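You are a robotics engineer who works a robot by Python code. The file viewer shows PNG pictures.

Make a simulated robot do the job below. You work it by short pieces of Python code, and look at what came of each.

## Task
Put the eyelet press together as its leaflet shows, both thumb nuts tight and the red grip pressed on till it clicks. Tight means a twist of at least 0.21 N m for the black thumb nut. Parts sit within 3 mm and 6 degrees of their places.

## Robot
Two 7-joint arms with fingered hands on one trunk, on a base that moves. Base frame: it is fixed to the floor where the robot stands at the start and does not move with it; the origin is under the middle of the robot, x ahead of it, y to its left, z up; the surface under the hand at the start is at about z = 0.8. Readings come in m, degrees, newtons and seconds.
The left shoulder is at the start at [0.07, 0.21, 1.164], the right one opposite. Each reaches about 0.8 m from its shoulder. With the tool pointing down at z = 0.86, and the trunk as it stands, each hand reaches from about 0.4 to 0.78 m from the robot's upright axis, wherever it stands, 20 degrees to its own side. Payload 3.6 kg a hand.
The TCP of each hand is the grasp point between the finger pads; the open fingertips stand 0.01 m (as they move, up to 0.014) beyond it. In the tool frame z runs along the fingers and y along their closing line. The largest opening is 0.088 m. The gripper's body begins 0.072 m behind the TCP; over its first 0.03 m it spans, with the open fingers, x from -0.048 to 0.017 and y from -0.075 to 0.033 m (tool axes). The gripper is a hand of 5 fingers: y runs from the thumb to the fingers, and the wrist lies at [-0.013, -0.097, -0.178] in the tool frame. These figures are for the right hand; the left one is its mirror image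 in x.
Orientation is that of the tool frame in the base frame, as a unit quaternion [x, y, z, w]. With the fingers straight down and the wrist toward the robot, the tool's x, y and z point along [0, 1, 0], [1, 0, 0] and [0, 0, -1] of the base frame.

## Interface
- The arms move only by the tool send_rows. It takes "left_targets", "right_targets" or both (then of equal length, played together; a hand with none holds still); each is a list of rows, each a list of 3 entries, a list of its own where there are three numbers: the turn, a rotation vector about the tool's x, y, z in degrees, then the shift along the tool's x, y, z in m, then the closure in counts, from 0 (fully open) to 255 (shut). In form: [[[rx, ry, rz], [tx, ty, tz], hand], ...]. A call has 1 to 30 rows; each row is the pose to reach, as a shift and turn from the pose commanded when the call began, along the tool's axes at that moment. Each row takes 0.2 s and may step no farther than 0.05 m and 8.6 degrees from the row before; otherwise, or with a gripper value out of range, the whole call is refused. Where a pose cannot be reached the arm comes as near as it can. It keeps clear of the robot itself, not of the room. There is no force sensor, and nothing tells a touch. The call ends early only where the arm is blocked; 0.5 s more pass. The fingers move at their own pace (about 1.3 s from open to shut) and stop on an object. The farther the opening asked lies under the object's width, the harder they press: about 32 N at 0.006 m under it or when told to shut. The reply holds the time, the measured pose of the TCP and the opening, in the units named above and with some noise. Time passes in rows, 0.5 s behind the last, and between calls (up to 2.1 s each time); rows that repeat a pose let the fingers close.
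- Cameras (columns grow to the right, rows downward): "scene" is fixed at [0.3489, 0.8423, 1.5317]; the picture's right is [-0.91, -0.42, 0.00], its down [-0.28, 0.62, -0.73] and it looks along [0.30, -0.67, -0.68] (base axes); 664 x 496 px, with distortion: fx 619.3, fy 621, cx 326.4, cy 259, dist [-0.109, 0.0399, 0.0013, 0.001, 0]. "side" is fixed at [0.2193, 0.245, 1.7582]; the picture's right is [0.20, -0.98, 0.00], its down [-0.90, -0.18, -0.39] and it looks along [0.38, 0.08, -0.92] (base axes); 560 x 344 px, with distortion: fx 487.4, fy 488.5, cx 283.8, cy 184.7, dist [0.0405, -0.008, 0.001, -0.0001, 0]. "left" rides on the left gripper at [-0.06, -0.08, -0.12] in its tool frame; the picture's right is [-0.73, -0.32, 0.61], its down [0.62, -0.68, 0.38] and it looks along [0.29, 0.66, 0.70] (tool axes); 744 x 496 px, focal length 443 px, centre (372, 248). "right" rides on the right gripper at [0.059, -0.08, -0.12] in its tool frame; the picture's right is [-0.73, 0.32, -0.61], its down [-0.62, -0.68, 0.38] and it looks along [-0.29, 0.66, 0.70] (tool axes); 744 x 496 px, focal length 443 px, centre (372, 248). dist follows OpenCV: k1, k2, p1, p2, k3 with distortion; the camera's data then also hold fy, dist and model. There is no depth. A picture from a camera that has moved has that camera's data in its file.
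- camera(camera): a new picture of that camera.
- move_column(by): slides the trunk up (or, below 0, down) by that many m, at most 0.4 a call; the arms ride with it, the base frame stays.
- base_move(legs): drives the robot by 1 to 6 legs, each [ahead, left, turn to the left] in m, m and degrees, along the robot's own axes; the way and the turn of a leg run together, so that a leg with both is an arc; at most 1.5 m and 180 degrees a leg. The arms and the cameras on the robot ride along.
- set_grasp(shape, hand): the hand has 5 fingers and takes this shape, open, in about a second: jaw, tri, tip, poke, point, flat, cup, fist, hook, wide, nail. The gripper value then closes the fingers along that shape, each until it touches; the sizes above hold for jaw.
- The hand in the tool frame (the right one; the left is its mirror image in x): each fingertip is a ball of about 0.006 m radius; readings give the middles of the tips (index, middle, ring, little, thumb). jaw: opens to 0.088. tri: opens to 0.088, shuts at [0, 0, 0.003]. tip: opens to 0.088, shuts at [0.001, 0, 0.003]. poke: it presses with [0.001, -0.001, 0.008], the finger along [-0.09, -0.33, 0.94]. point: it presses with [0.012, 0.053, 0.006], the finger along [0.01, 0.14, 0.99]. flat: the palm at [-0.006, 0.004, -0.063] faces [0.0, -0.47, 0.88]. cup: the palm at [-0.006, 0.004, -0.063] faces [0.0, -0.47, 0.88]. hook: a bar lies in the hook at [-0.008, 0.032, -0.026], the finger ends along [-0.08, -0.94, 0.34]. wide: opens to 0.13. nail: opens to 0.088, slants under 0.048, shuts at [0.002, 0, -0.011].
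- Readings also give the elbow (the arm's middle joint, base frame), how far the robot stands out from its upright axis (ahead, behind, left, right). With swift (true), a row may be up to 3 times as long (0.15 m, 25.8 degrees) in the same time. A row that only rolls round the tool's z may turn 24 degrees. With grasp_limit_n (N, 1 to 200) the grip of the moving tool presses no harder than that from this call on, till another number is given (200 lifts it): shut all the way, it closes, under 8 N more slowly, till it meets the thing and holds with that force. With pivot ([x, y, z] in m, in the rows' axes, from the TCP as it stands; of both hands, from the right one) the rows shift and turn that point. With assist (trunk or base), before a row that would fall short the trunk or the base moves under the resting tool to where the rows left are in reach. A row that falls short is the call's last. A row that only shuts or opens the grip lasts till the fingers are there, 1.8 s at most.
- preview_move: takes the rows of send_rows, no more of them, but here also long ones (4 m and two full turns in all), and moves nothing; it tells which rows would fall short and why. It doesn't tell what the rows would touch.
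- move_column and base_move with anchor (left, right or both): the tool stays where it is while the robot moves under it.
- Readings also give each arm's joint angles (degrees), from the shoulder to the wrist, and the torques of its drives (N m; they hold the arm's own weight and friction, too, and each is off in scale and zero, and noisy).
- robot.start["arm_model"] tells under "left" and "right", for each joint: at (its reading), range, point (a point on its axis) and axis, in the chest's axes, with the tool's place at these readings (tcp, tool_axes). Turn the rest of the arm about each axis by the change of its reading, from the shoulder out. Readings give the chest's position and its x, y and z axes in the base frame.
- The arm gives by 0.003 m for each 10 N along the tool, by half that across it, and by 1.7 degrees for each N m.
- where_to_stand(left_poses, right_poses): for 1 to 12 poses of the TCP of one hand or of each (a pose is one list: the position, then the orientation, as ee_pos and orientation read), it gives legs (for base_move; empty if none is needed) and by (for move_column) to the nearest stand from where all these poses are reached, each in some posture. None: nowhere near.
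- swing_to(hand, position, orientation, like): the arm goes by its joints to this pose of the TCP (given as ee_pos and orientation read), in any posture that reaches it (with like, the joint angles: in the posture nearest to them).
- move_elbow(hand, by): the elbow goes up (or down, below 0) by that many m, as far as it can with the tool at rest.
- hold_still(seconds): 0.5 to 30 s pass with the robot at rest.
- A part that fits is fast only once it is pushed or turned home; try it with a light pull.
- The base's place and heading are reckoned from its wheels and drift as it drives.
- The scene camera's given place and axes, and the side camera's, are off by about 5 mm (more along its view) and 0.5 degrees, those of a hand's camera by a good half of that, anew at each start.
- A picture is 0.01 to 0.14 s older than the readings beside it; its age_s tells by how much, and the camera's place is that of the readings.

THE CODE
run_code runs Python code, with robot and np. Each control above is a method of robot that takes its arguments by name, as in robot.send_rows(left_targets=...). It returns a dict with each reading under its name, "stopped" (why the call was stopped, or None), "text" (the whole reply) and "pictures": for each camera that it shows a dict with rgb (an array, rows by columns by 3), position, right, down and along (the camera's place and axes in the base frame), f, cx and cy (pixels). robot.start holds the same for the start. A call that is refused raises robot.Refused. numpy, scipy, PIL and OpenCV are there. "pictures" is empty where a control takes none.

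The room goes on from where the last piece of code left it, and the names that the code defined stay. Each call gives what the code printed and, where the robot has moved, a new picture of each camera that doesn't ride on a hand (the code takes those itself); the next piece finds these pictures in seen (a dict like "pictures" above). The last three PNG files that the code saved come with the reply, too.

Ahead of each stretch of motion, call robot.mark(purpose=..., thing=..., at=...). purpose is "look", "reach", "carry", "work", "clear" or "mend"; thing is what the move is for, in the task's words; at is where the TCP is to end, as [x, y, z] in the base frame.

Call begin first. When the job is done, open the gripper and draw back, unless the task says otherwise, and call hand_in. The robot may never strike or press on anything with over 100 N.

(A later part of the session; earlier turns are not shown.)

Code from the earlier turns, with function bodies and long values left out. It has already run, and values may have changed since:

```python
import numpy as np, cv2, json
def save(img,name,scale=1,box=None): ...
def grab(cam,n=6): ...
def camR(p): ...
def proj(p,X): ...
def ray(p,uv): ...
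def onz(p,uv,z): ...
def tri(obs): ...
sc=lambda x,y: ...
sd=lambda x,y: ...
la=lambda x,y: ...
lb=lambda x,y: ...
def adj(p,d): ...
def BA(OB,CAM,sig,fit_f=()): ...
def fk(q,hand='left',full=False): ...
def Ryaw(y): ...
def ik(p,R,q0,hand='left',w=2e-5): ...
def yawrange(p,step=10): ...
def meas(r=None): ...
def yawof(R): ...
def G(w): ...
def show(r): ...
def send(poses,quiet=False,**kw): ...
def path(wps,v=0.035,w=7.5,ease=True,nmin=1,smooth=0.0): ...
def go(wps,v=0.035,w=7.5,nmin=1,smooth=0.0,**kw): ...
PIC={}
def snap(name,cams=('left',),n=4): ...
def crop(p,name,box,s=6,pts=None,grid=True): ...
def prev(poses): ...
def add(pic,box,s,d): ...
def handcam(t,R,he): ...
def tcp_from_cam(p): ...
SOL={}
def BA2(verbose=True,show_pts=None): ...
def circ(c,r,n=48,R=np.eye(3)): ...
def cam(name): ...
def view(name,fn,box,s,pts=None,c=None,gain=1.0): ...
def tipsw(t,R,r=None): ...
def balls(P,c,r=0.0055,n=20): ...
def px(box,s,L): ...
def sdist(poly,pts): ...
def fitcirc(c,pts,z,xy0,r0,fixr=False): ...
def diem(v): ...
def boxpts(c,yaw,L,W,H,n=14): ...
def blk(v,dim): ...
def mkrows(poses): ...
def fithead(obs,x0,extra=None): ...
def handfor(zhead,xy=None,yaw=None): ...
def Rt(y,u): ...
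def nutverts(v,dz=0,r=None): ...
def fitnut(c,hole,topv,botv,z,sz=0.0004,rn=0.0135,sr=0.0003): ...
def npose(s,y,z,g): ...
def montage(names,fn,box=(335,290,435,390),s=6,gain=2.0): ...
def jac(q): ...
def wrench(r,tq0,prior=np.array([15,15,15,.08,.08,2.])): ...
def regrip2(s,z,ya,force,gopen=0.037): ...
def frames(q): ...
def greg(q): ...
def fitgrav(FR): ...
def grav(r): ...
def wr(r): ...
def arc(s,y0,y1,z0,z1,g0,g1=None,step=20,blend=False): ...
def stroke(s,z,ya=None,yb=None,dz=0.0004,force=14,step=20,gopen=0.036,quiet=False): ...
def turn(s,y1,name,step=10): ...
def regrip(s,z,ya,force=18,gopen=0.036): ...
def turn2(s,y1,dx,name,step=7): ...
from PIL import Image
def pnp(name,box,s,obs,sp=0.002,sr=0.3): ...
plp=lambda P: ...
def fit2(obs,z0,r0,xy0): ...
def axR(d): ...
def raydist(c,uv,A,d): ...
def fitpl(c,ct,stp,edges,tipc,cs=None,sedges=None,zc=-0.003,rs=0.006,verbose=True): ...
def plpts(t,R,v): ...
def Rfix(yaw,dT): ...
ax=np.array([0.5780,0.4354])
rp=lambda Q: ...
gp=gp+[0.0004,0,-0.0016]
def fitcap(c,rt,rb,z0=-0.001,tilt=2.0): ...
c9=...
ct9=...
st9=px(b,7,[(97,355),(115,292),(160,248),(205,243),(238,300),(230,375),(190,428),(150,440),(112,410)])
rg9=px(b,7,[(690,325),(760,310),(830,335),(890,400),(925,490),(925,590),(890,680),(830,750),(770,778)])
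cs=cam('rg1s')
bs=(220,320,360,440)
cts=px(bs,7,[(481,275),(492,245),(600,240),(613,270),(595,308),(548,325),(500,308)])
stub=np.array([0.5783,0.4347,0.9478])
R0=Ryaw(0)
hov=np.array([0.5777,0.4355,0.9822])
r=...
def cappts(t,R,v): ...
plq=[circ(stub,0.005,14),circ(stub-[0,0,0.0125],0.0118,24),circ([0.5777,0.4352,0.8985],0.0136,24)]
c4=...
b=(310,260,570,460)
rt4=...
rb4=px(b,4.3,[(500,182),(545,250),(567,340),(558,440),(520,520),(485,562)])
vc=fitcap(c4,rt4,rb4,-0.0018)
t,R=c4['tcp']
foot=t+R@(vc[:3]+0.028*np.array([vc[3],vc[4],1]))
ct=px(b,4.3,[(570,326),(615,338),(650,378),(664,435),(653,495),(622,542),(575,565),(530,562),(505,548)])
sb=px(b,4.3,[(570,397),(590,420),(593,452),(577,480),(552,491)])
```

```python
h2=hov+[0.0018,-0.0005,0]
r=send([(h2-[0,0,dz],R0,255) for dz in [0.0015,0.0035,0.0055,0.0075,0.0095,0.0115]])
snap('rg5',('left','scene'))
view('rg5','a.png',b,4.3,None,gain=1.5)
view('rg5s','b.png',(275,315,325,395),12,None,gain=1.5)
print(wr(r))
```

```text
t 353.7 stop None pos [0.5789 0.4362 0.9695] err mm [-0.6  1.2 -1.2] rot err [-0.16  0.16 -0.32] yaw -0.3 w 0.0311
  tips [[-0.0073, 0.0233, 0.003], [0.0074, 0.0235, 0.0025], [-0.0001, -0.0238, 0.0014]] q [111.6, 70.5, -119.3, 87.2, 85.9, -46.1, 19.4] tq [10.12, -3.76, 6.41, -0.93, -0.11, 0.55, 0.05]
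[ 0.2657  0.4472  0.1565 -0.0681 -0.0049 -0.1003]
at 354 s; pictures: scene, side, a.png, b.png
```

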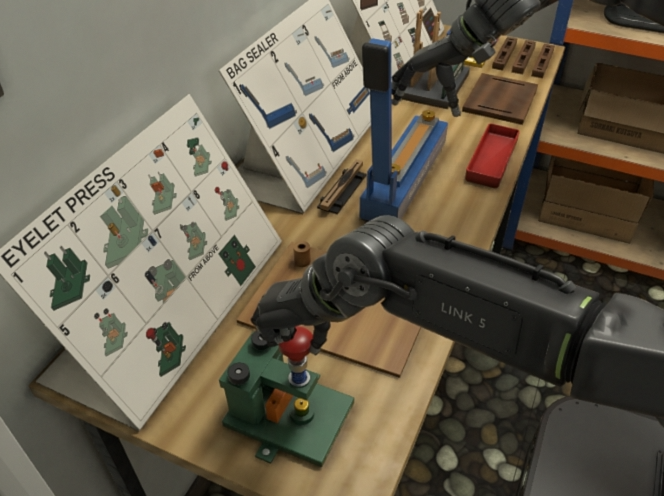

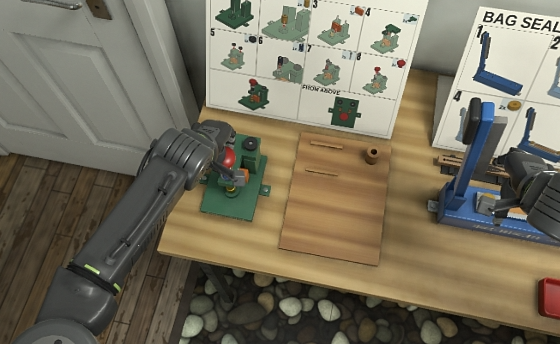

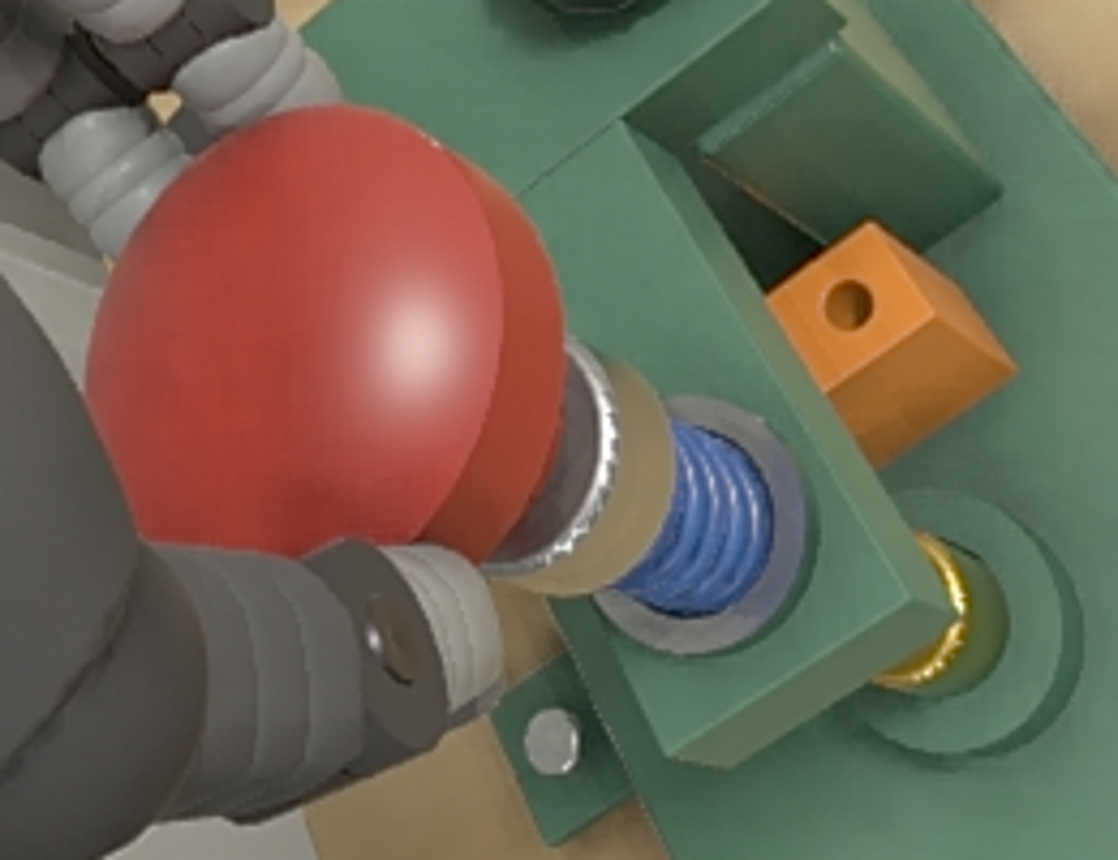

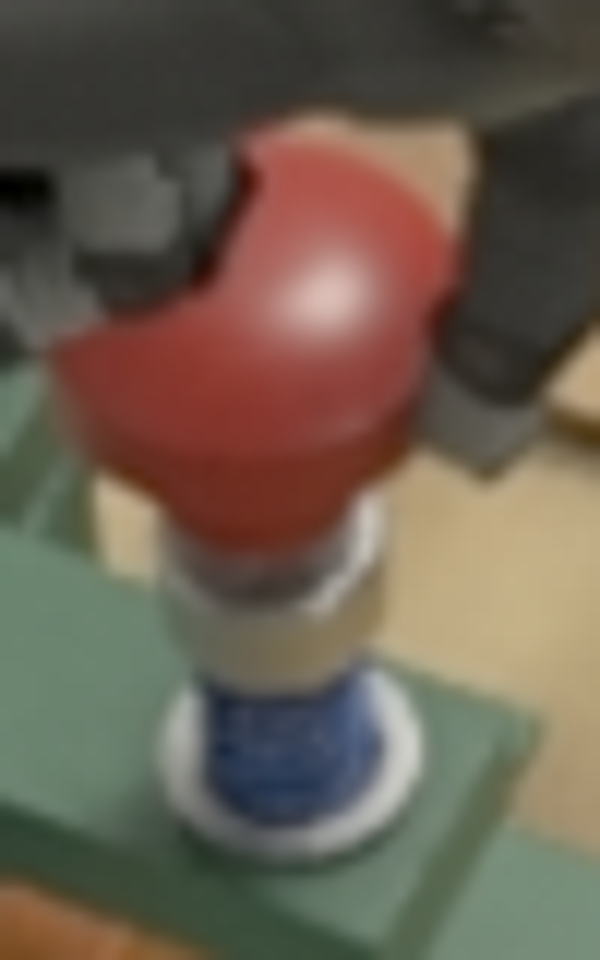

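```python
robot.mark(purpose='work',thing='red grip',at=[0.5785,0.4355,0.947])
h3=h2+[-0.0004,-0.0002,0]
r=send([(h3-[0,0,dz],R0,255) for dz in [0.014,0.0165,0.019,0.0215,0.024]])
snap('rg6',('left','scene'))
view('rg6','a.png',b,4.3,None,gain=1.5)
view('rg6s','b.png',(275,325,325,425),10,None,gain=1.5)
print(wr(r))
```

```text
t 355.1 stop None pos [0.5781 0.4343 0.9614] err mm [-1.  -0.5  3.2] rot err [-0.08  0.08 -0.32] yaw -0.3 w 0.0311
  tips [[-0.0073, 0.0233, 0.003], [0.0074, 0.0235, 0.0025], [-0.0001, -0.0238, 0.0014]] q [110.4, 70.3, -119.4, 87.2, 85.2, -44.8, 20.2] tq [7.36, -4.4, 4.33, -0.4, 0.1, 0.09, 0.03]
[ 0.6331 -0.5541 -5.3702 -0.0544  0.0353 -0.0998]
at 355 s; pictures: scene, side, a.png, b.png
```

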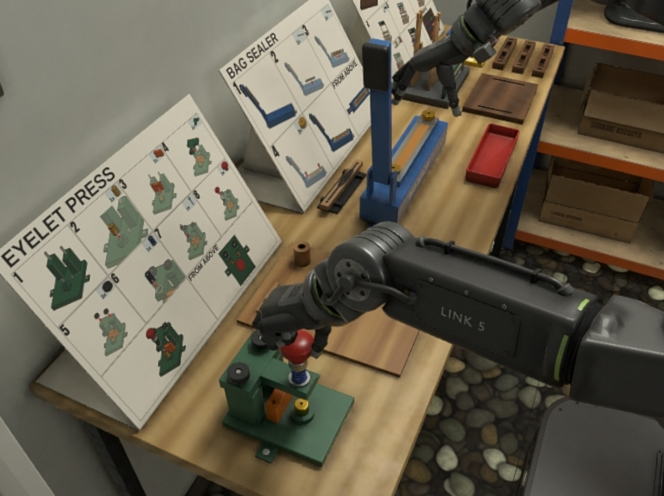

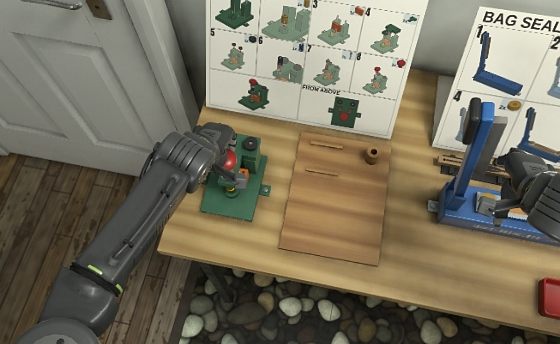

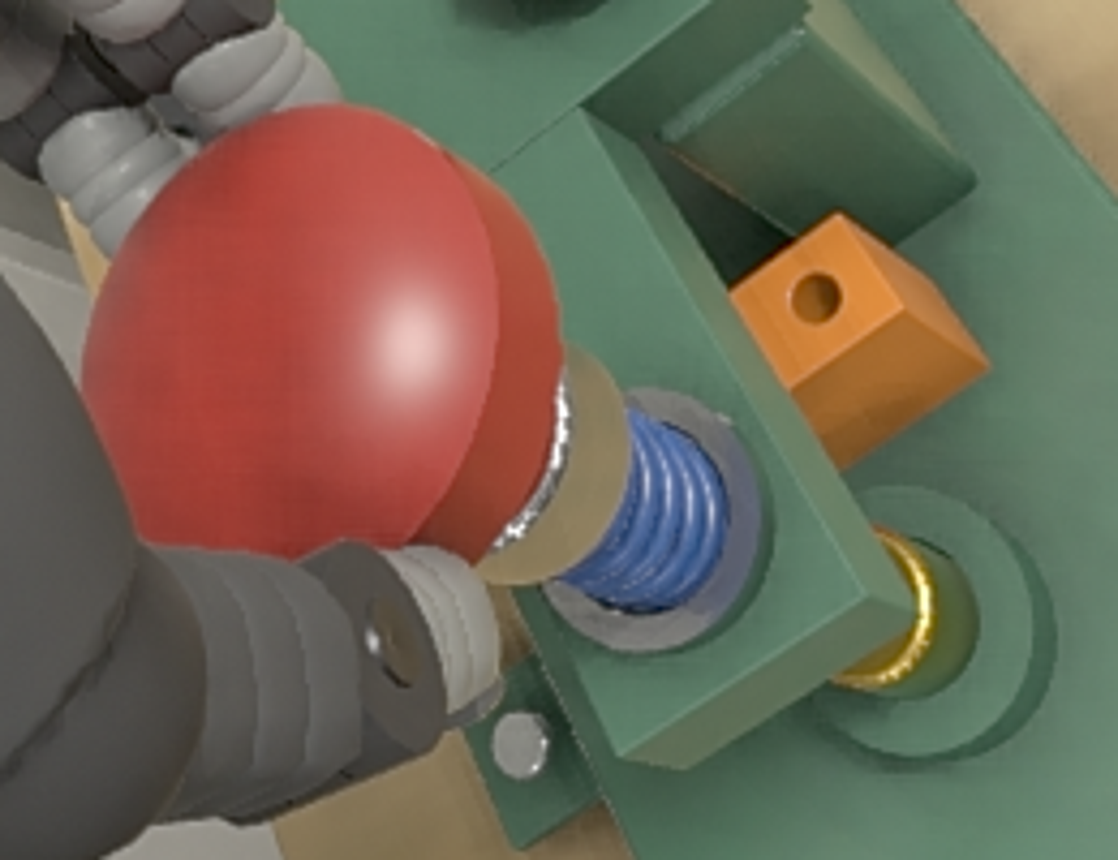

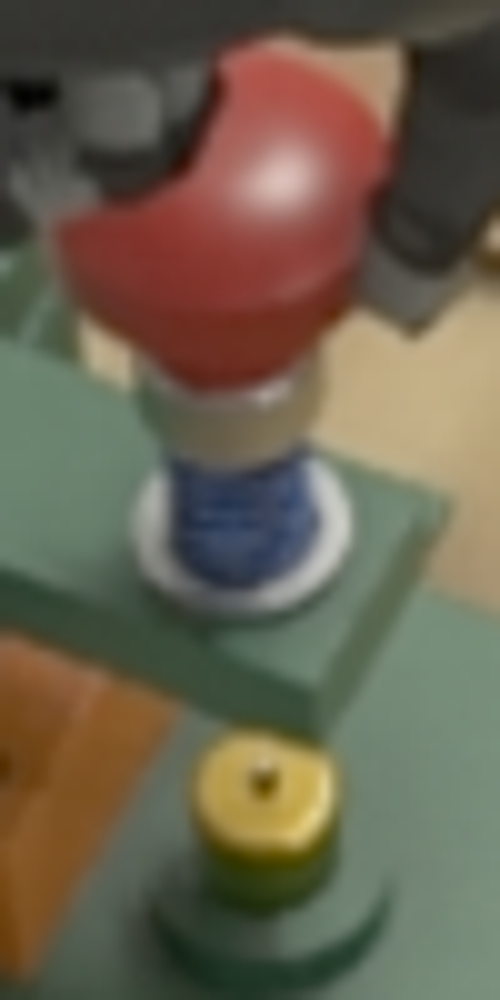

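```python
r=send([(h3-[0,0,dz],R0,255) for dz in [0.026,0.028,0.030]],grasp_limit_n=26)
snap('rg7',('left','scene'))
montage(['rg6','rg7'],'a.png',(320,270,500,420),4,1.5)
montage(['rg6s','rg7s'],'b.png',(275,325,325,400),12,1.5)
print(wr(r))
```

```text
t 356.0 stop None pos [0.5779 0.434  0.9613] err mm [-1.2 -0.8  9.1] rot err [ 0.   -0.32 -0.16] yaw -0.2 w 0.0306
  tips [[-0.0082, 0.0224, 0.0038], [0.0071, 0.0222, 0.0022], [0.0024, -0.0236, 0.0021]] q [110.0, 70.4, -119.3, 87.3, 84.8, -44.2, 20.5] tq [2.08, -3.78, 0.28, 1.07, 0.31, -0.99, 0.02]
[ -0.5815  -1.9159 -15.1613   0.0345   0.019   -0.0089]
at 356 s; pictures: scene, side, a.png, b.png
```

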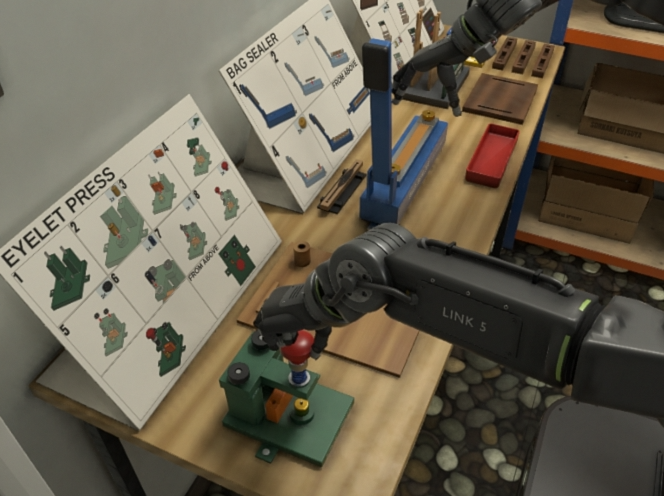

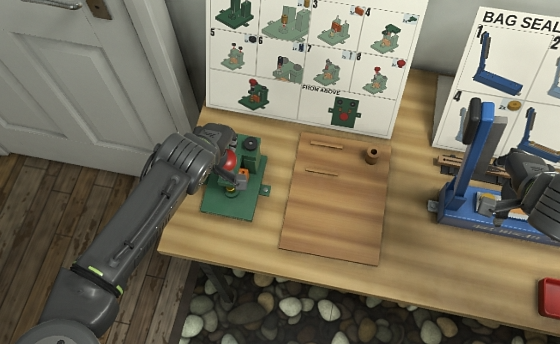

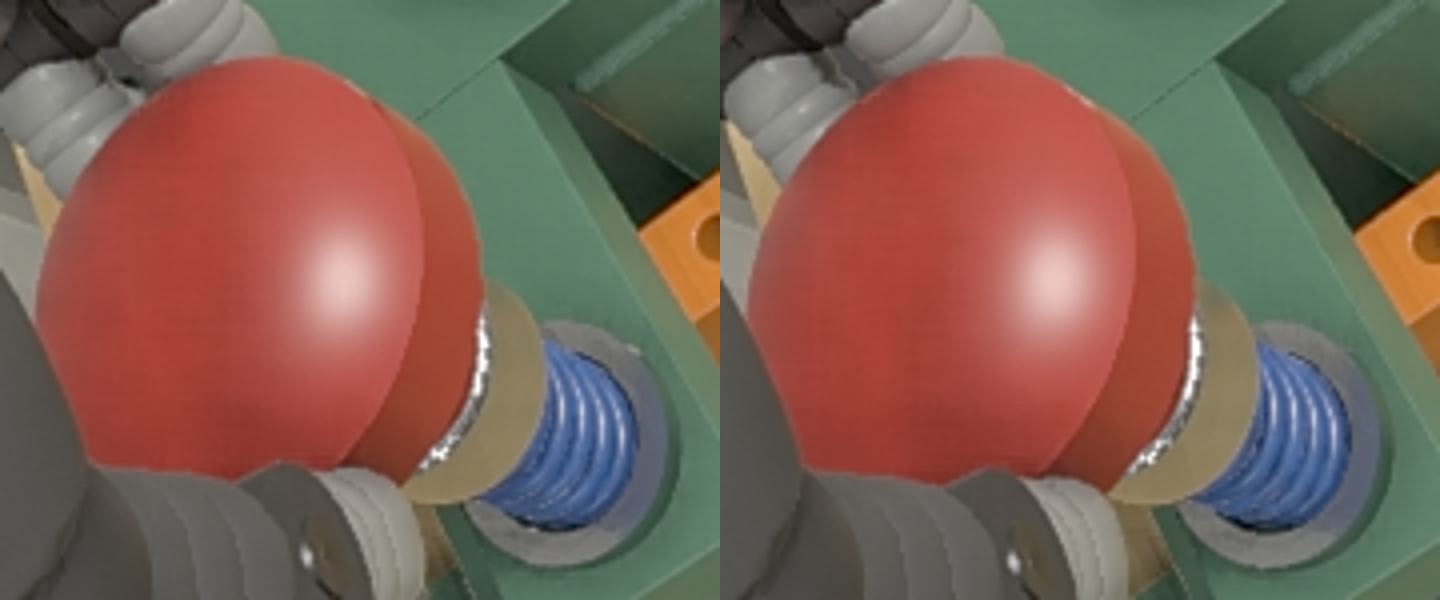

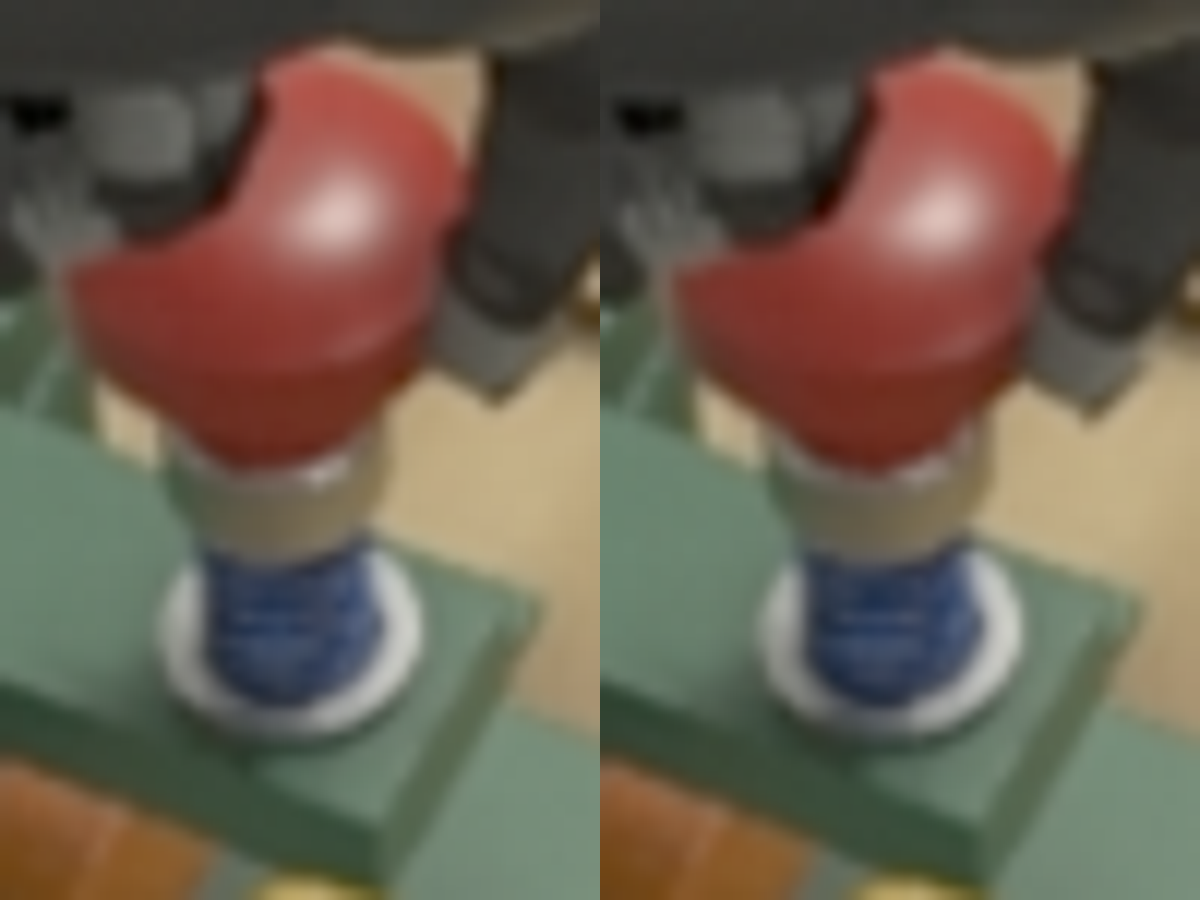

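```python
r=send([(h3-[0,0,dz],R0,255) for dz in [0.032,0.034,0.036]],grasp_limit_n=30)
snap('rg8',('left','scene'))
montage(['rg7','rg8'],'a.png',(320,270,500,420),4,1.5)
montage(['rg7s','rg8s'],'b.png',(275,325,325,400),12,1.5)
print(wr(r))
```

```text
t 356.8 stop None pos [0.5781 0.4343 0.961 ] err mm [-1.  -0.5 14.8] rot err [ 0.   -0.49 -0.32] yaw -0.3 w 0.0305
  tips [[-0.007, 0.0222, 0.0023], [0.0086, 0.0229, 0.0012], [0.0024, -0.0236, 0.0021]] q [109.4, 70.2, -119.1, 86.8, 85.0, -43.7, 20.0] tq [-2.66, -3.26, -3.52, 1.41, 0.44, -1.79, 0.0]
[  0.3301  -1.9791 -24.9027   0.0131   0.0274   0.0361]
at 357 s; pictures: scene, side, a.png, b.png
```

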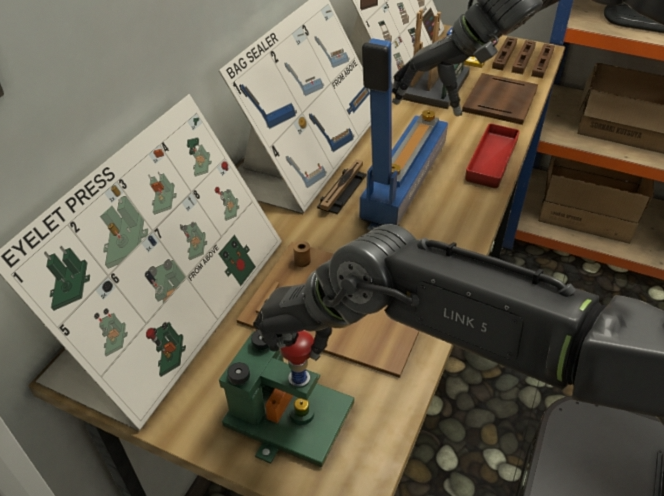

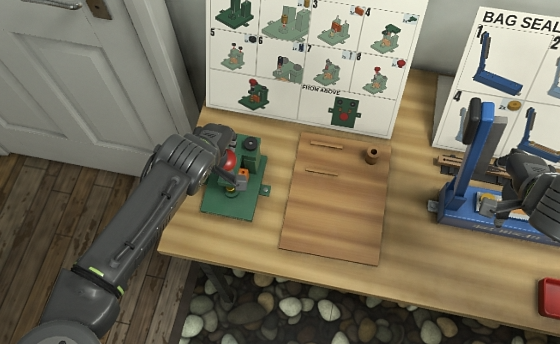

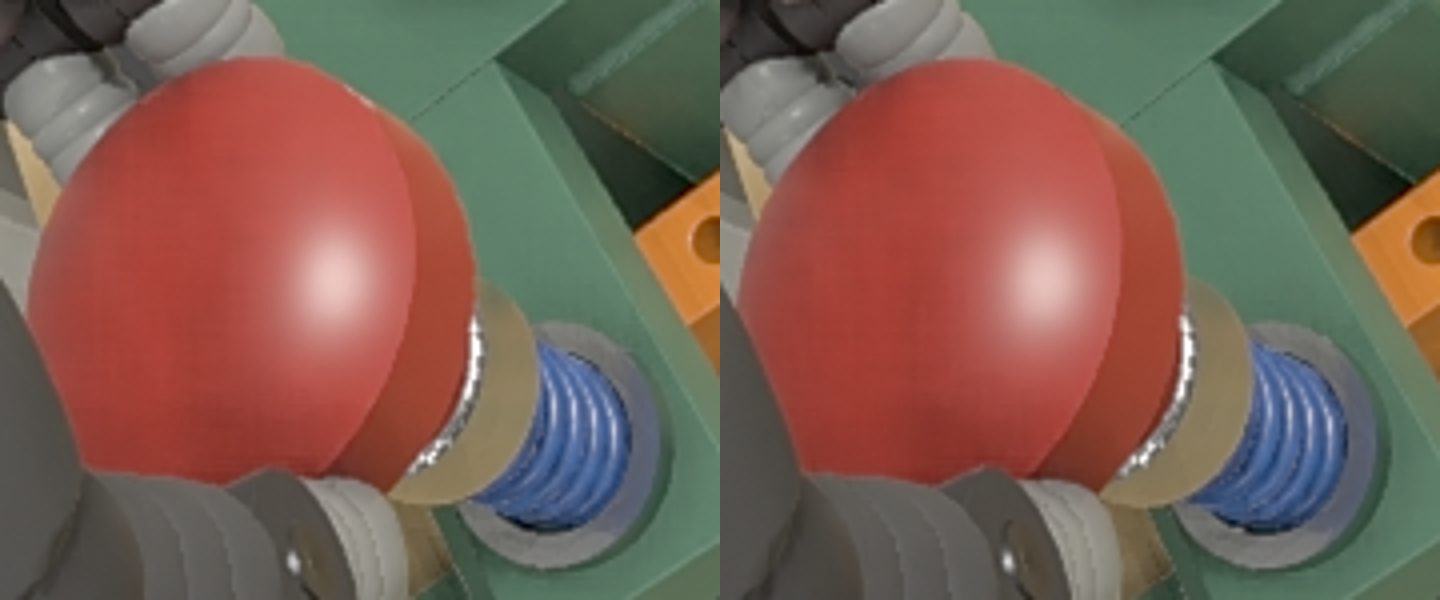

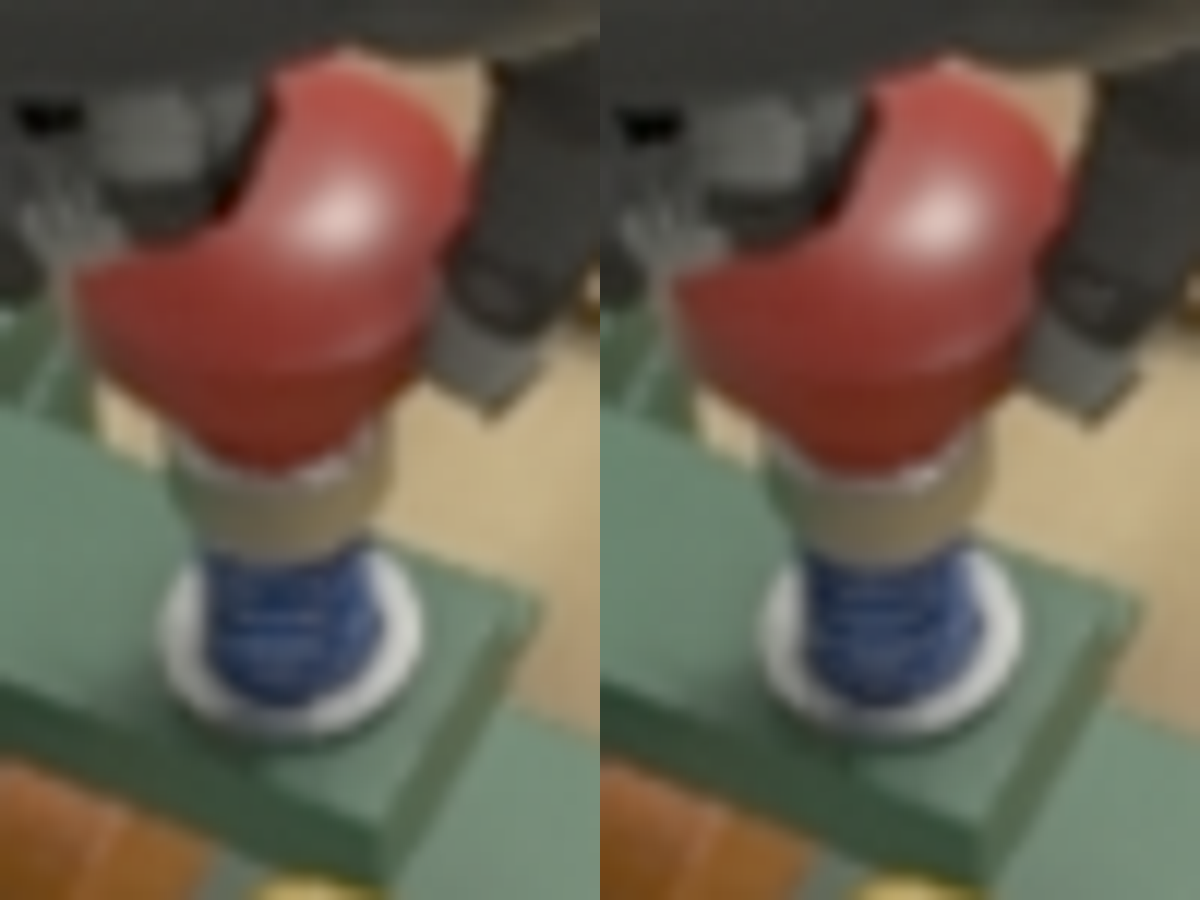

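```python
robot.mark(purpose='work',thing='red grip',at=[0.5785,0.4348,0.966])
r=send([(h3-[0.0003,0,dz],R0,255) for dz in [0.031,0.026,0.022,0.019,0.0165]],grasp_limit_n=24)
snap('rg9',('left','scene'))
montage(['rg8','rg9'],'a.png',(320,270,500,420),4,1.5)
montage(['rg8s','rg9s'],'b.png',(275,325,325,400),12,1.5)
print(wr(r))
```

```text
t 358.2 stop None pos [0.5794 0.4336 0.9652] err mm [ 0.6 -1.2 -0.5] rot err [-0.08  0.08 -0.32] yaw -0.3 w 0.0304
  tips [[-0.0069, 0.0234, 0.0025], [0.0068, 0.0229, 0.0035], [0.0012, -0.0239, 0.002]] q [110.3, 70.8, -118.3, 87.8, 84.9, -45.8, 20.1] tq [11.46, -3.55, 6.92, -0.67, -0.1, 0.43, 0.07]
[-1.7968  0.2773  2.6439 -0.0236 -0.004  -0.0559]
at 358 s; pictures: scene, side, a.png, b.png
```

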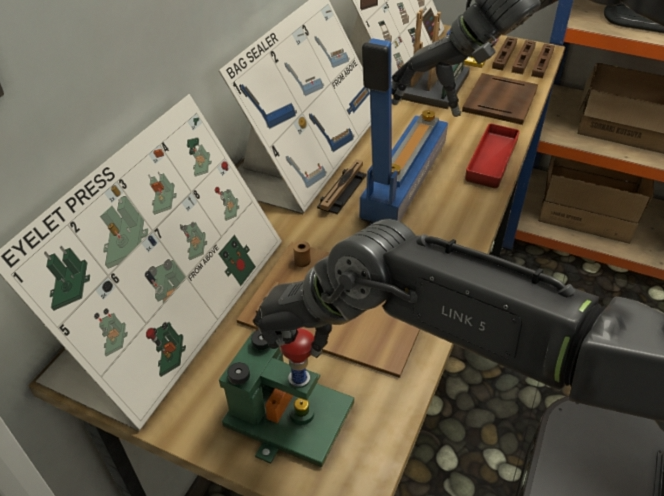

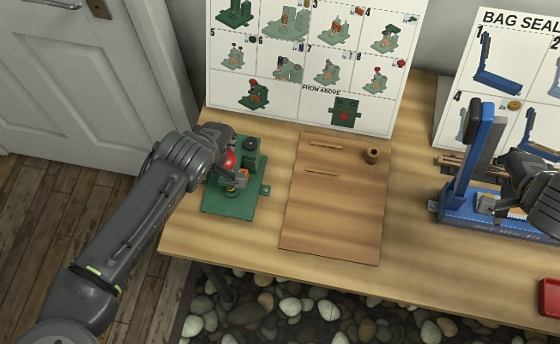

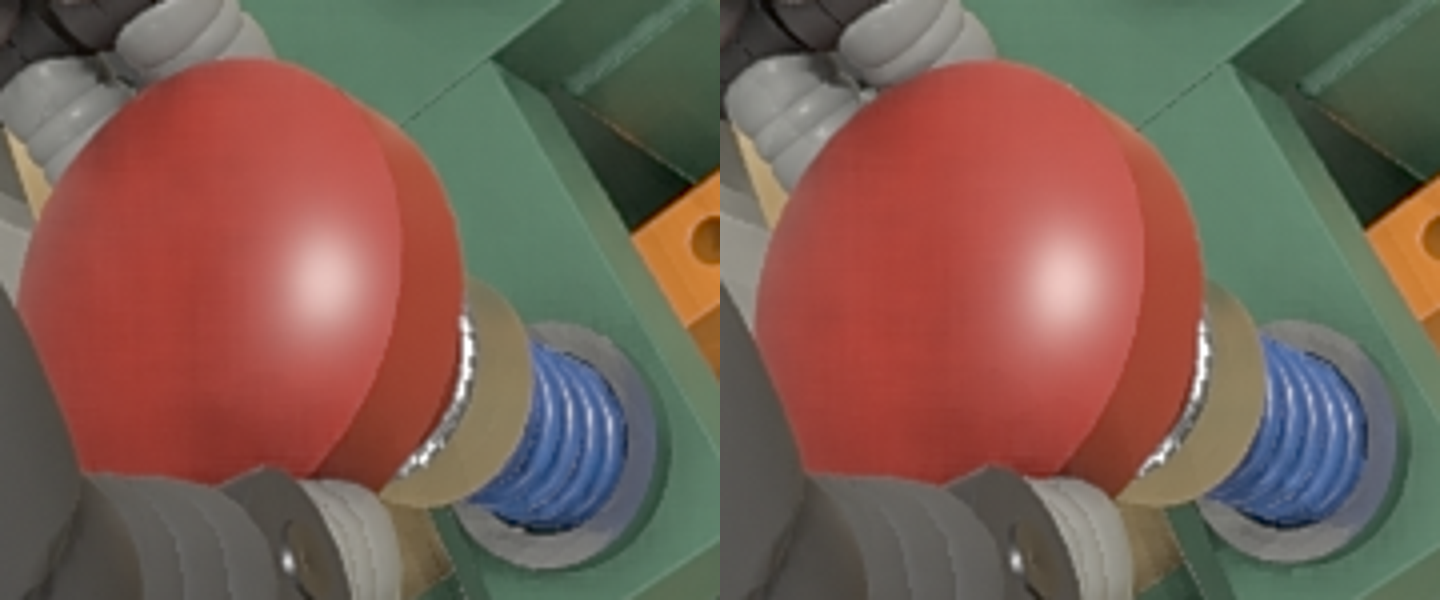

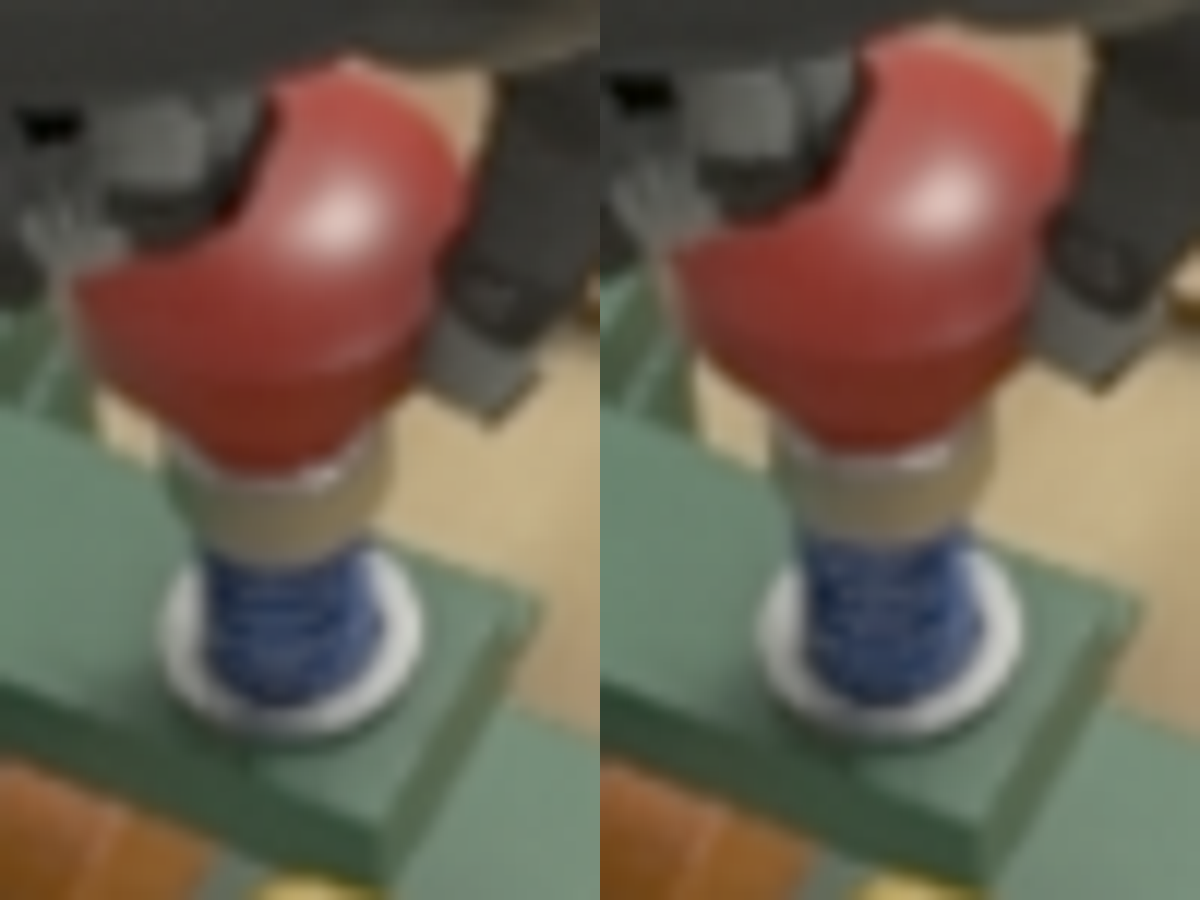

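```python
view('rg9','a.png',(310,260,500,430),6,None,gain=1.5)
view('rg5','b.png',(310,260,500,430),6,None,gain=1.5)
montage(['rg5s','rg6s','rg8s','rg9s'],'c.png',(280,345,320,390),12,1.5)
```

```text
at 358 s; pictures: a.png, b.png, c.png
```

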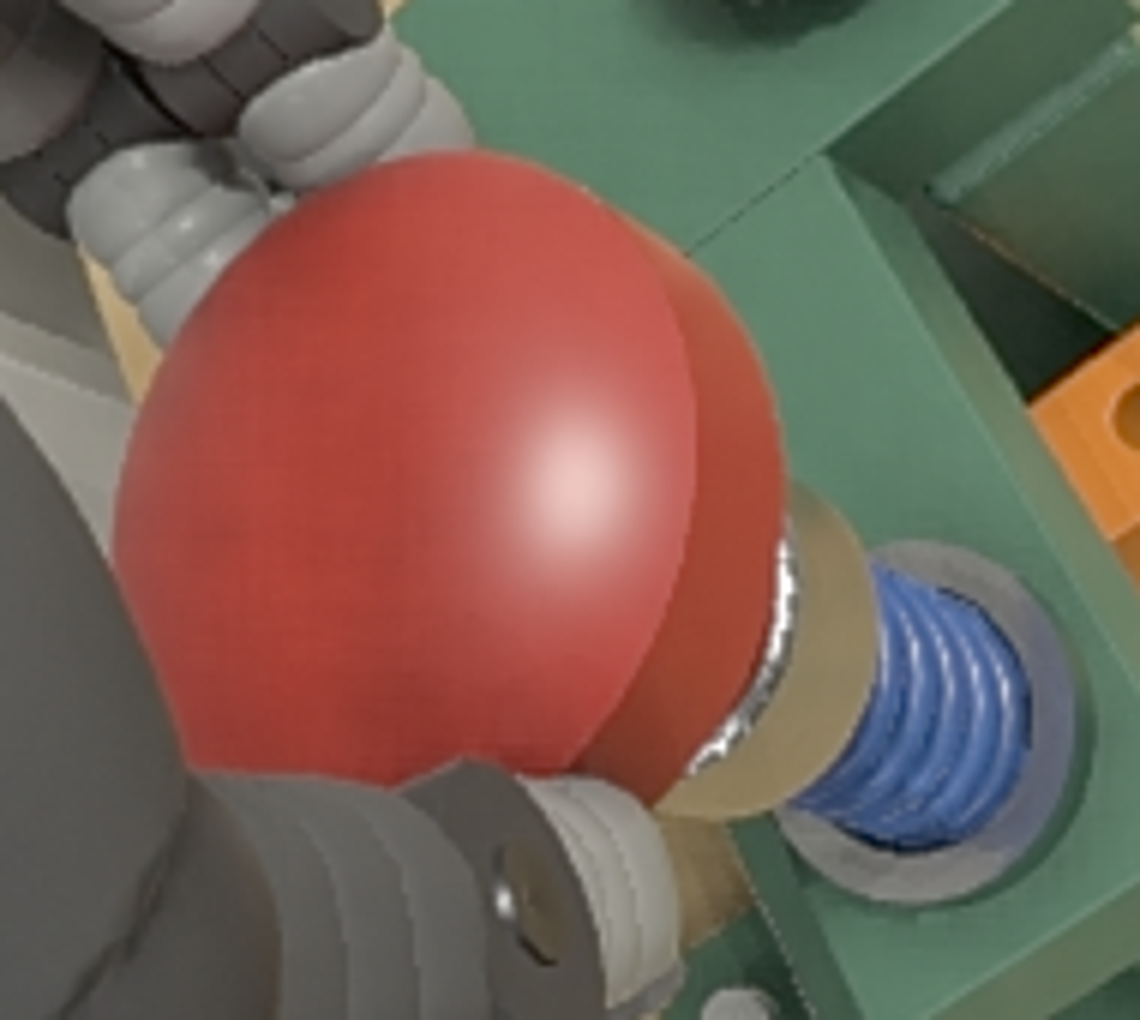

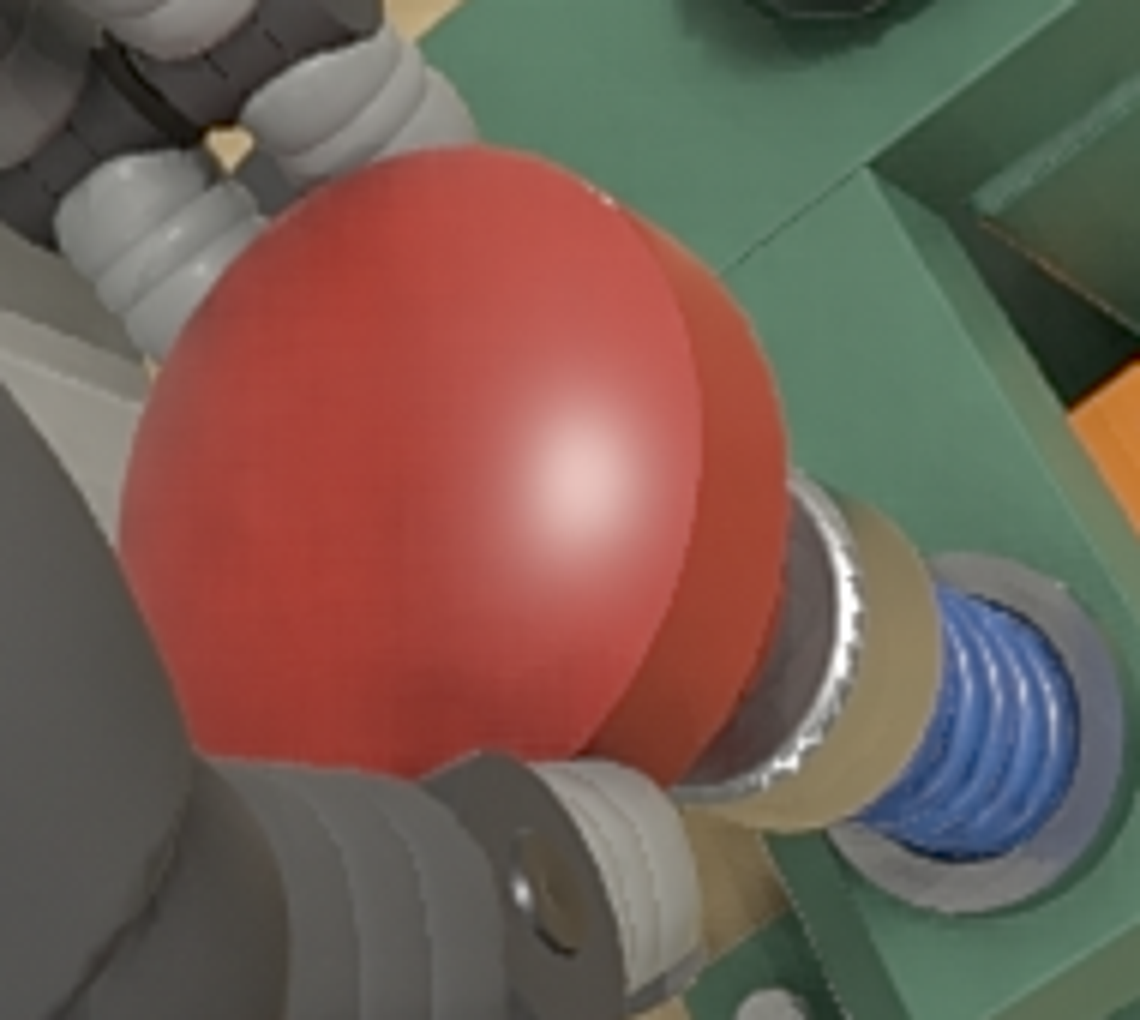

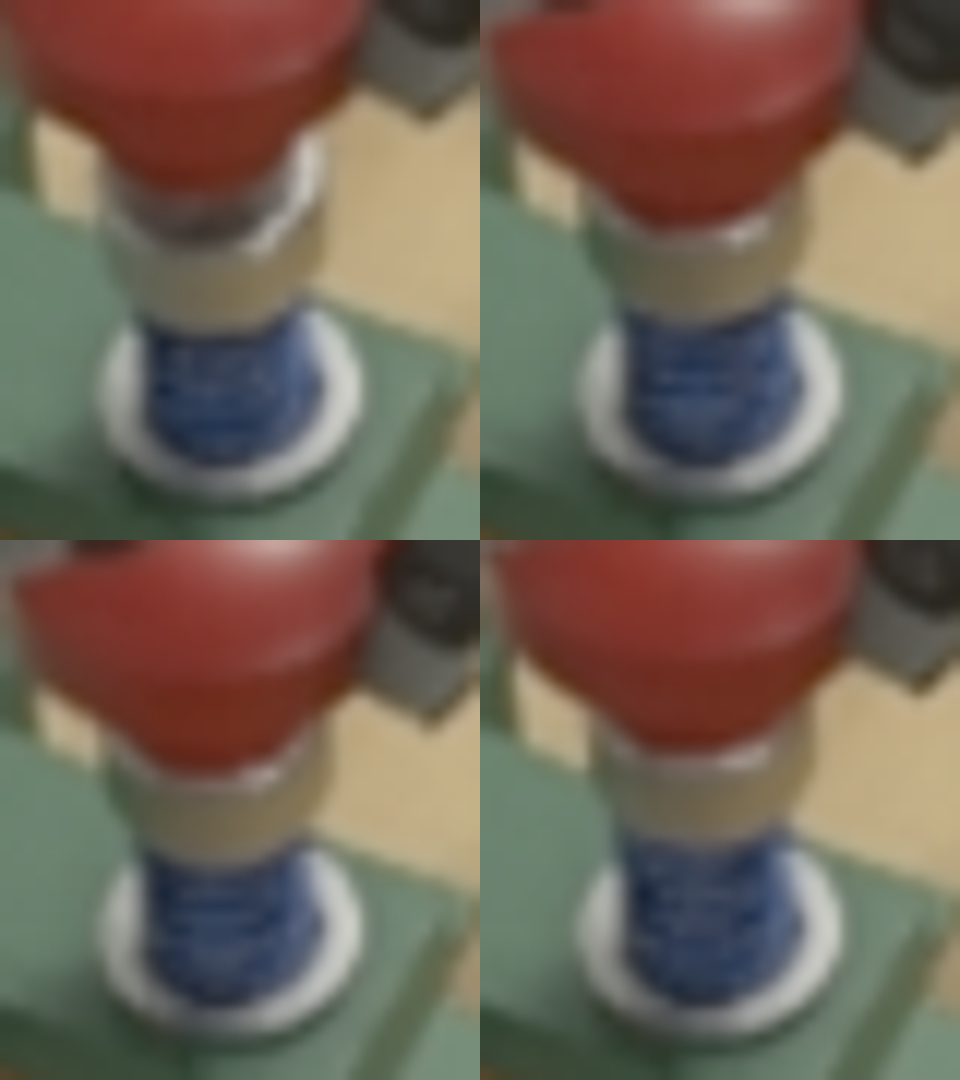

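```python
pd=h3-[0.0006,-0.0003,0.021]
r=send([(h3-[0.0004,-0.0001,0.019],R0,255),(pd,R0,255)],grasp_limit_n=20)
print(wr(r))
robot.mark(purpose='clear',thing='red grip',at=[0.49,0.35,1.05])
r=send([(pd,R0,G(0.062))])
r=go([(pd+[0,0,0.05],R0,G(0.07),0.02),(np.array([0.49,0.35,1.05]),R0,0,0.035)],smooth=0.8)
snap('fin',('left','scene','side'))
Image.fromarray(np.uint8(np.clip(255*(PIC['fin']['rgb']/255)**(1/1.3),0,255))).resize((1488,992),Image.LANCZOS).save('a.png')
view('fins','b.png',(200,300,370,475),6,None,gain=1.3)
view('find','c.png',(190,115,290,225),8,None,gain=1.3)
```

```text
t 358.9 stop None pos [0.578  0.435  0.9617] err mm [-0.5 -0.1  0.5] rot err [-0.08  0.08 -0.32] yaw -0.3 w 0.0304
  tips [[-0.0087, 0.0227, 0.0031], [0.008, 0.0232, 0.0027], [0.0012, -0.0239, 0.002]] q [109.9, 70.9, -118.3, 87.7, 84.8, -45.4, 20.1] tq [10.27, -3.29, 6.45, -0.57, -0.16, 0.43, 0.09]
[-0.6668  0.249   0.6642 -0.0057 -0.0171 -0.0196]
t 360.6 stop None pos [0.5777 0.435  0.9619] err mm [-0.8 -0.1  0.7] rot err [-0.08  0.08 -0.32] yaw -0.3 w 0.062
  tips [[-0.0075, 0.0375, 0.0037], [0.0087, 0.0373, 0.0023], [-0.0001, -0.0377, 0.002]] q [109.9, 70.9, -118.3, 87.6, 84.9, -45.4, 20.0] tq [10.42, -3.93, 6.26, -0.52, -0.1, 0.43, 0.09]
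t 362.8 stop None pos [0.4909 0.349  1.0508] err mm [ 0.9 -1.   0.8] rot err [ 0.    0.   -0.16] yaw -0.2 w 0.0867
  tips [[-0.0075, 0.0491, 0.0018], [0.0065, 0.051, 0.0026], [-0.0002, -0.0502, 0.0015]] q [122.3, 80.6, -111.5, 117.3, 76.5, -67.2, 39.4] tq [8.13, -4.99, 6.28, -0.3, -0.21, 0.28, 0.13]
at 363 s; pictures: scene, side, a.png, b.png, c.png
```

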